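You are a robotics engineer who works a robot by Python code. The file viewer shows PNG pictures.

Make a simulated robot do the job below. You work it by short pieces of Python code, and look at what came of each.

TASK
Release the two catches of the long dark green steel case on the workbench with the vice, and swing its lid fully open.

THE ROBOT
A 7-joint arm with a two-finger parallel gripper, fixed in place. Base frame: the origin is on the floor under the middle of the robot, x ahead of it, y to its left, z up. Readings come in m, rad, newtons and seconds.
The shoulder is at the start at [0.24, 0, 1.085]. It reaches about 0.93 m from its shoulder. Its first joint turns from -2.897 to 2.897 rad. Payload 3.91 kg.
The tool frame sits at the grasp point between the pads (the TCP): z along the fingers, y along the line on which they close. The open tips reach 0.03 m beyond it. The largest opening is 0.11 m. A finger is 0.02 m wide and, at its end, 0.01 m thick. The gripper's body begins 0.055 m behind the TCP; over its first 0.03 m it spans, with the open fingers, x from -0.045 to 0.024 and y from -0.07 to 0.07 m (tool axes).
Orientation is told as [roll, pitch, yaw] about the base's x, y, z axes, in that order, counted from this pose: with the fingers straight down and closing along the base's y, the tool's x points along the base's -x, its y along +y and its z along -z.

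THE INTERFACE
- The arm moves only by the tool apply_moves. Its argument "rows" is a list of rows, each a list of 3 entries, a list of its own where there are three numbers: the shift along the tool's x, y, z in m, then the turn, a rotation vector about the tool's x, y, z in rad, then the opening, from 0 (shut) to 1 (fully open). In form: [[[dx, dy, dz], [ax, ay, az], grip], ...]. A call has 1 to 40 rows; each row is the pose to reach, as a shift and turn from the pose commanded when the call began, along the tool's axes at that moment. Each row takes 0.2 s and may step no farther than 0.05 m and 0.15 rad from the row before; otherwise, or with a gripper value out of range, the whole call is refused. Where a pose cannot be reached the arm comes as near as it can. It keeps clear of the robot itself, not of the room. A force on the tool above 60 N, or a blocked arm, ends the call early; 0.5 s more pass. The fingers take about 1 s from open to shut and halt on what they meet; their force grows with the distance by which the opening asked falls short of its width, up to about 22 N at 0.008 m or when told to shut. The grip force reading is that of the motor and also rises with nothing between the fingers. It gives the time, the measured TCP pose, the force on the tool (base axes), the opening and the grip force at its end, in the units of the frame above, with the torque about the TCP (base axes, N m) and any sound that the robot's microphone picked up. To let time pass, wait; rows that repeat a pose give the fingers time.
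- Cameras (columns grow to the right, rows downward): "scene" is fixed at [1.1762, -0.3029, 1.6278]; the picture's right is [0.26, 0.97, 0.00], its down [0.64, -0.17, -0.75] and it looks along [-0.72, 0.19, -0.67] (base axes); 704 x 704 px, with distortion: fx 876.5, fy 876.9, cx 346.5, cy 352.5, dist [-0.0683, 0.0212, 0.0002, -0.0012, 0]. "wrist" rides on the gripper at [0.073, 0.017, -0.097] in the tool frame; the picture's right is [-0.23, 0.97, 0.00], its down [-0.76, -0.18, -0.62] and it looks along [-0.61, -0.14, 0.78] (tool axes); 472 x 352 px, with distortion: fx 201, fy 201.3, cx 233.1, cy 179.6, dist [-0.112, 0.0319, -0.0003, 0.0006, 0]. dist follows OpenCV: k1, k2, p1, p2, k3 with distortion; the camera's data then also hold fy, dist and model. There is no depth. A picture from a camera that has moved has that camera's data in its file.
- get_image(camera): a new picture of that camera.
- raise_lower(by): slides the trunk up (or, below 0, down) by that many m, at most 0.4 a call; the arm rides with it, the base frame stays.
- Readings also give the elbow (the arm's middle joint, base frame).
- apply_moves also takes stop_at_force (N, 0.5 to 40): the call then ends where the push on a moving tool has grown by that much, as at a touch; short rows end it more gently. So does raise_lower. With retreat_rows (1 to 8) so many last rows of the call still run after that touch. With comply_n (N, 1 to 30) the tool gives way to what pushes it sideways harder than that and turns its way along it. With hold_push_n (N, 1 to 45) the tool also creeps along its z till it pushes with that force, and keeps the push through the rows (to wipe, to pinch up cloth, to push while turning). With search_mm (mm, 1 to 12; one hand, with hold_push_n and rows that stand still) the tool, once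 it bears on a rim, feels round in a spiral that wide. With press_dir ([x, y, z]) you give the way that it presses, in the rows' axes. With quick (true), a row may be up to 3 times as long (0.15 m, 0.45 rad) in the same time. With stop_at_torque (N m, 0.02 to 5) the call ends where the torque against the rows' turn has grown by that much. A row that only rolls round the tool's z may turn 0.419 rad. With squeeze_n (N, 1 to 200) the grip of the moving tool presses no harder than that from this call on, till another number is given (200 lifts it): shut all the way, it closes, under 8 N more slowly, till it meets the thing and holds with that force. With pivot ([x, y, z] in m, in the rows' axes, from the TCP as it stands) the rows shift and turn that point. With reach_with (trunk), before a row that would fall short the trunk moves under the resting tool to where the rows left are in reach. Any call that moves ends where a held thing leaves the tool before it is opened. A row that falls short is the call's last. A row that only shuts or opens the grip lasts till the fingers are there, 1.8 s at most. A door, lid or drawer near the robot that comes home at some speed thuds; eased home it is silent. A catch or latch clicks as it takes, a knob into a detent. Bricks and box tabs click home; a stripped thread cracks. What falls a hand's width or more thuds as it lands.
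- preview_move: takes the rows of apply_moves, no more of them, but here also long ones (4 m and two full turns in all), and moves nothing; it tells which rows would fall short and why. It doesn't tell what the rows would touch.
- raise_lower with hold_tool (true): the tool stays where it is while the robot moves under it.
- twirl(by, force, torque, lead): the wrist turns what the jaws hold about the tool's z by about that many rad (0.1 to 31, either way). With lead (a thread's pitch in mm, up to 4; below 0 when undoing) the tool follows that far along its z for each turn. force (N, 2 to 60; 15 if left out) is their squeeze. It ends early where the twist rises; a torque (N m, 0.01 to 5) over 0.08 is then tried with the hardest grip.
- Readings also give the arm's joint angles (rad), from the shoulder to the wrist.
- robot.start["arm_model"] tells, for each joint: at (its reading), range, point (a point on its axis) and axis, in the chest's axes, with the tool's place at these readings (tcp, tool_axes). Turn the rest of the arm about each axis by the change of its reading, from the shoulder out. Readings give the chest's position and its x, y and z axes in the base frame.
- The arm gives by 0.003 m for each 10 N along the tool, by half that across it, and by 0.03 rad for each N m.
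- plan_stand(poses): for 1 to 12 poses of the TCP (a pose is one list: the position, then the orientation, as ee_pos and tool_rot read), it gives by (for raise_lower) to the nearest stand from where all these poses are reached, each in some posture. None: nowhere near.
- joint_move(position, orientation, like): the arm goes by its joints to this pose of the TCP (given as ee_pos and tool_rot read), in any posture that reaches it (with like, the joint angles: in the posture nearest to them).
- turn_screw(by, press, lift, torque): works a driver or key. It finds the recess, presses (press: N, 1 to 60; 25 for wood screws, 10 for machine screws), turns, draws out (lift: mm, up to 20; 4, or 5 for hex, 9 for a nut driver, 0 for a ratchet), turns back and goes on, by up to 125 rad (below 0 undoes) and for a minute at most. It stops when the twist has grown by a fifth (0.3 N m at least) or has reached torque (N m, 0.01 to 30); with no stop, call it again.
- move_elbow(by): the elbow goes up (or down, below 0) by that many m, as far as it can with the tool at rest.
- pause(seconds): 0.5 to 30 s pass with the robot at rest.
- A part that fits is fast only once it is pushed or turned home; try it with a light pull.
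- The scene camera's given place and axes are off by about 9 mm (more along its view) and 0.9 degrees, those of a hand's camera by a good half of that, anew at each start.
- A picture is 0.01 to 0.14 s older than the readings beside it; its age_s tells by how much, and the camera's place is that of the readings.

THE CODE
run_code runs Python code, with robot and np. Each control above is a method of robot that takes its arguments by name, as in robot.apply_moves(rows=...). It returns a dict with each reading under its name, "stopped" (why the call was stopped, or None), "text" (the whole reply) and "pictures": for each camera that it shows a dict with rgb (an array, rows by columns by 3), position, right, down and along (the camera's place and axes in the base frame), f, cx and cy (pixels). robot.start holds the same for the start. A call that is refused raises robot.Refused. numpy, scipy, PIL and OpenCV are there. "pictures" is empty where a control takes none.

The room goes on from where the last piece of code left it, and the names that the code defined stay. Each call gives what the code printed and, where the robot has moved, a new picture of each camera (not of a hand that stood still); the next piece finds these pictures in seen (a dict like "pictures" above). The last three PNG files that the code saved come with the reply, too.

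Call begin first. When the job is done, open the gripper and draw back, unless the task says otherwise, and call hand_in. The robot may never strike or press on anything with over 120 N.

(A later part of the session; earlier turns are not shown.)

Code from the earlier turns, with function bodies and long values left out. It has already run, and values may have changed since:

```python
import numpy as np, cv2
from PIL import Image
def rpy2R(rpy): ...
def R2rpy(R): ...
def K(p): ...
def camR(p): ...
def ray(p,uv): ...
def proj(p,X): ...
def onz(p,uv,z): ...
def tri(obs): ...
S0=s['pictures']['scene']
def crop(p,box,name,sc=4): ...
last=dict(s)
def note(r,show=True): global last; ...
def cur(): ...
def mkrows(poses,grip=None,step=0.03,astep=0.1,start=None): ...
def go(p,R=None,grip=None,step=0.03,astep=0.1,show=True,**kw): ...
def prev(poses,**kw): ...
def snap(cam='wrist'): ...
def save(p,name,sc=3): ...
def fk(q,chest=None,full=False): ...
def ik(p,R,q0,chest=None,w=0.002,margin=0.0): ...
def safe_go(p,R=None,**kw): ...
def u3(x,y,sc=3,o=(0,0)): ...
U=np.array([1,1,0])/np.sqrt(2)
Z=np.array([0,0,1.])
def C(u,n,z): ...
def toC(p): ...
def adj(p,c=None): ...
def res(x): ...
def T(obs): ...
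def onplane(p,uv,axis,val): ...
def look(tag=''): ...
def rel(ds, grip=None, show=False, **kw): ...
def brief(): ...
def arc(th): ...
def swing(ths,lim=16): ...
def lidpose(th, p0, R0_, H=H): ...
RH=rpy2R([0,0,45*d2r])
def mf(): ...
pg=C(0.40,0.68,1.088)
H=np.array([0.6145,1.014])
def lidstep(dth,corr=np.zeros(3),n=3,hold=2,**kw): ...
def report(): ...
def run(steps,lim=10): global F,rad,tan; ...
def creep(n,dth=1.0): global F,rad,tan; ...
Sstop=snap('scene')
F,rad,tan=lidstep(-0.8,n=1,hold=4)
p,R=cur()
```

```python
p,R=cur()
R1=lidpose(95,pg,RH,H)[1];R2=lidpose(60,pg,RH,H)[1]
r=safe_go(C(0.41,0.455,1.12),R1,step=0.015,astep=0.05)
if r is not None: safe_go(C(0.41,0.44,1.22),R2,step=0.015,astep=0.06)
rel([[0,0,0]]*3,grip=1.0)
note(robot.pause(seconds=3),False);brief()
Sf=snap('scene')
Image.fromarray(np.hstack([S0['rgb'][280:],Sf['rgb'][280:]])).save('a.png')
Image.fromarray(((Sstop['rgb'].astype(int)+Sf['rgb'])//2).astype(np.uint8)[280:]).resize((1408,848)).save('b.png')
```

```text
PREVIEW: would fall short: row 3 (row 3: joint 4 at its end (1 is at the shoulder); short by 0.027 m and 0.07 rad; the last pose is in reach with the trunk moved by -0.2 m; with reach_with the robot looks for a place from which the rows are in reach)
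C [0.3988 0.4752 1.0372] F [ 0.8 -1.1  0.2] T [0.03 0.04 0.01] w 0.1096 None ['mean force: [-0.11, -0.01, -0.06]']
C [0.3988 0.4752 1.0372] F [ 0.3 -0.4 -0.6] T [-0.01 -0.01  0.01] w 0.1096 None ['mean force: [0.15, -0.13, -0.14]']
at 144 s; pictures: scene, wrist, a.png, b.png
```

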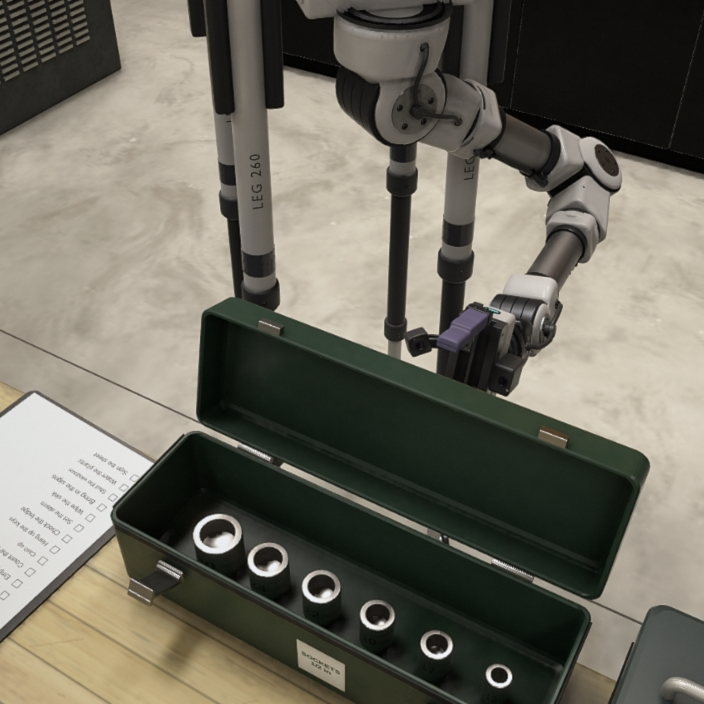

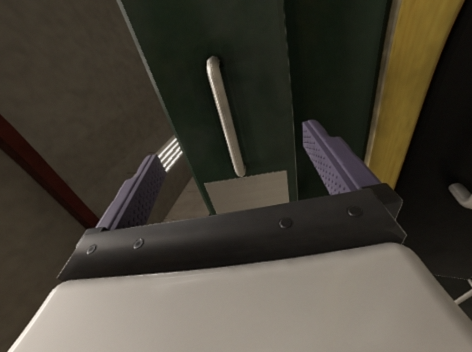

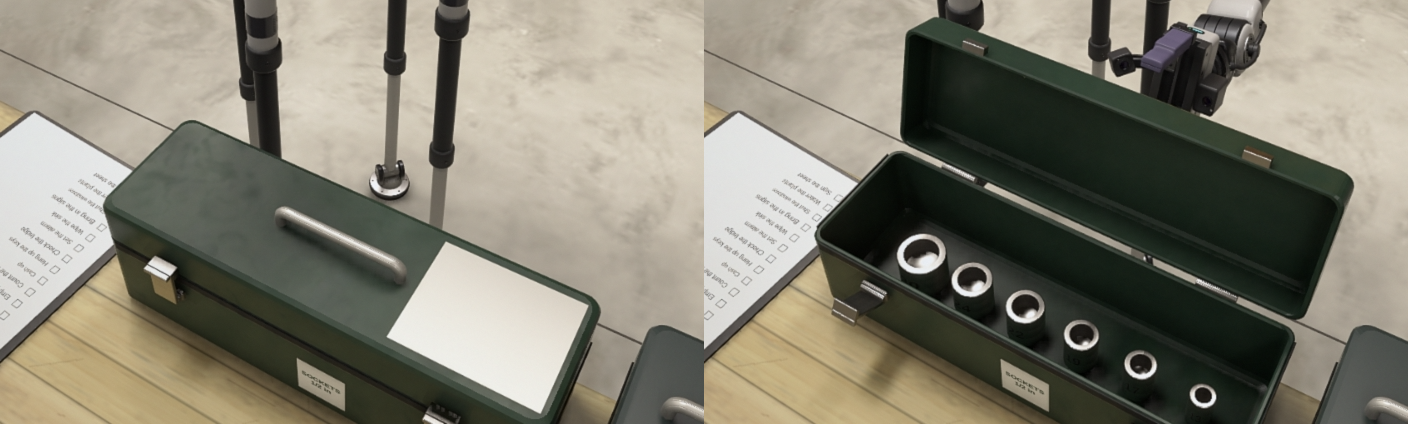

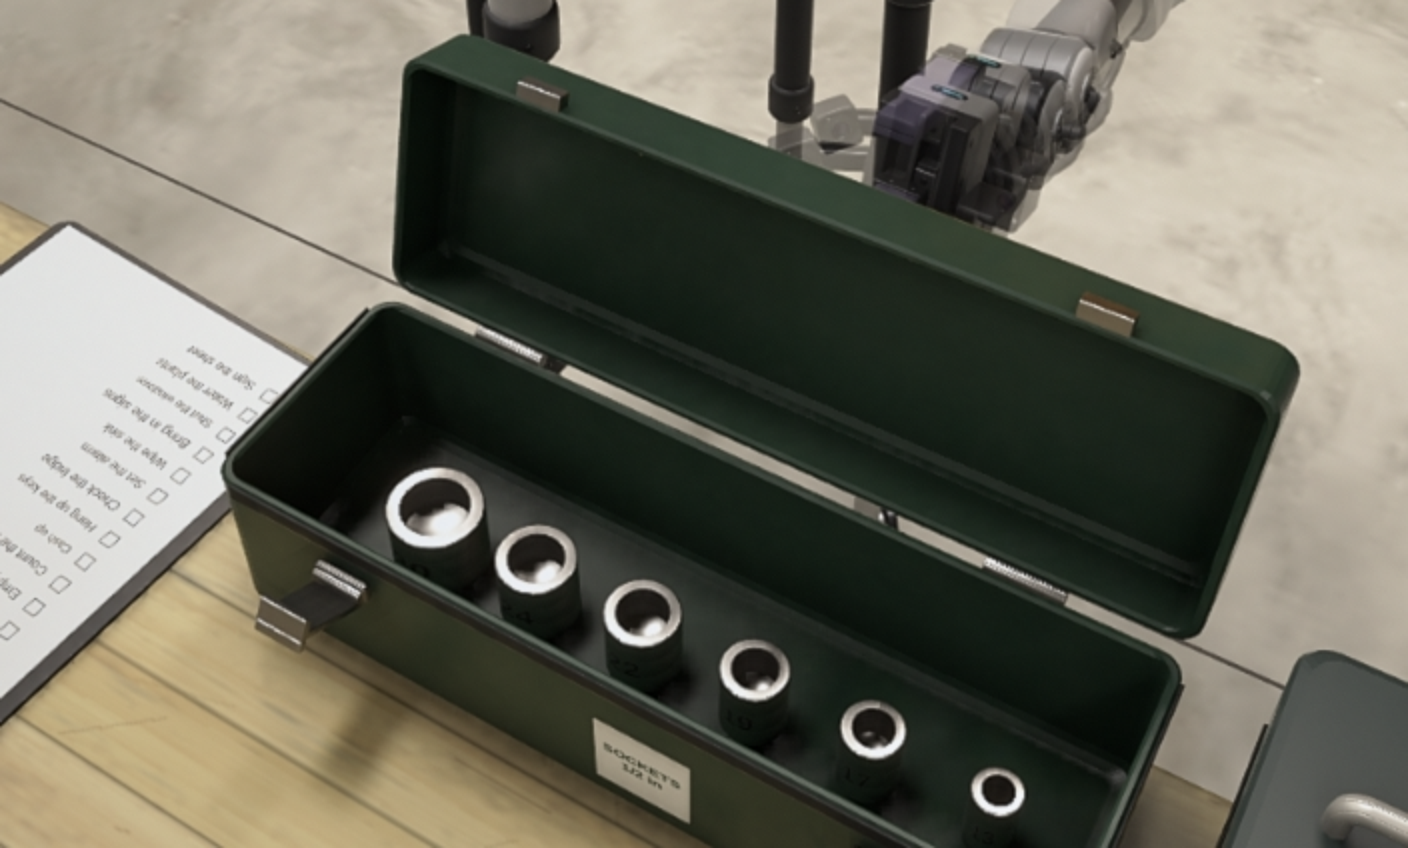

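```python
for tgt,ang in [((0.47,0.42,1.04),100),((0.48,0.41,1.06),90),((0.46,0.42,1.02),90),((0.50,0.40,1.08),80)]:
    print(tgt,ang,end=' ');prev([(C(*tgt),lidpose(ang,pg,RH,H)[1])],step=0.015,astep=0.05)
```

```text
(0.47, 0.42, 1.04) 100 every row is in reach
(0.48, 0.41, 1.06) 90 every row is in reach
(0.46, 0.42, 1.02) 90 every row is in reach
(0.5, 0.4, 1.08) 80 every row is in reach
at 144 s; pictures: scene, wrist
```

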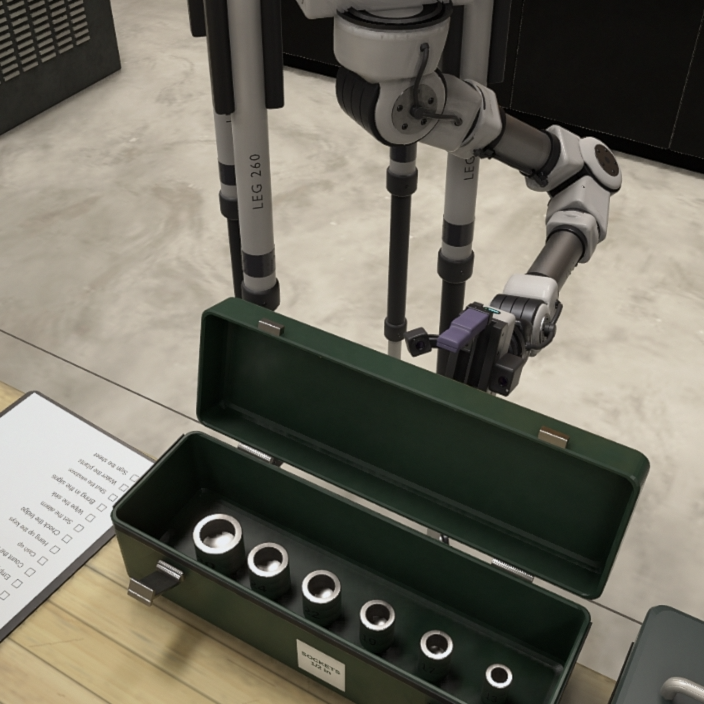

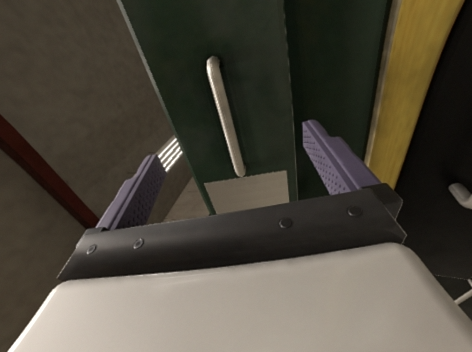

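```python
safe_go(C(0.50,0.40,1.08),lidpose(80,pg,RH,H)[1],step=0.012,astep=0.05)
note(robot.pause(seconds=2),False);brief()
```

```text
t 146.7 pos [0.6358, 0.0707, 1.0825] rot [-1.396, -0.006, 0.785] F [0.0, 0.1, -0.1] T [-0.02, -0.01, -0.01] w 0.1096 gf 0.2 stop None q [-1.796, 1.936, 1.888, 2.375, 2.293, -0.4, 0.899]
   >> joints allow a turn about the tool's z of: [2.618, -0.175]
C [0.4995 0.3998 1.0824] F [-0.6 -0.1  0.7] T [ 0.03 -0.01 -0.01] w 0.1096 None ['mean force: [-0.25, -0.03, -0.13]']
at 149 s; pictures: scene, wrist
```

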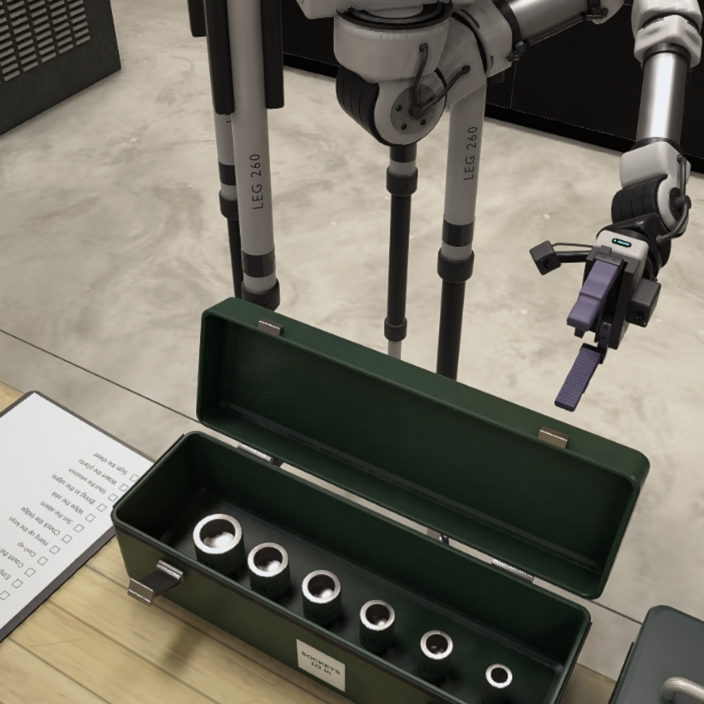

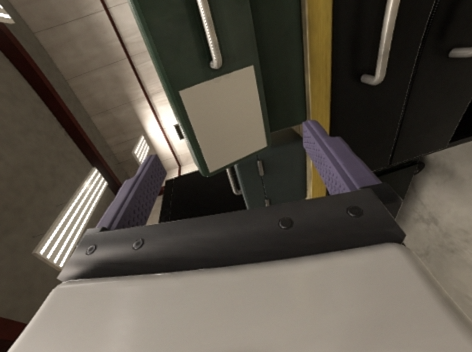

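Request:
hand_in()

```text
Handed in.
```

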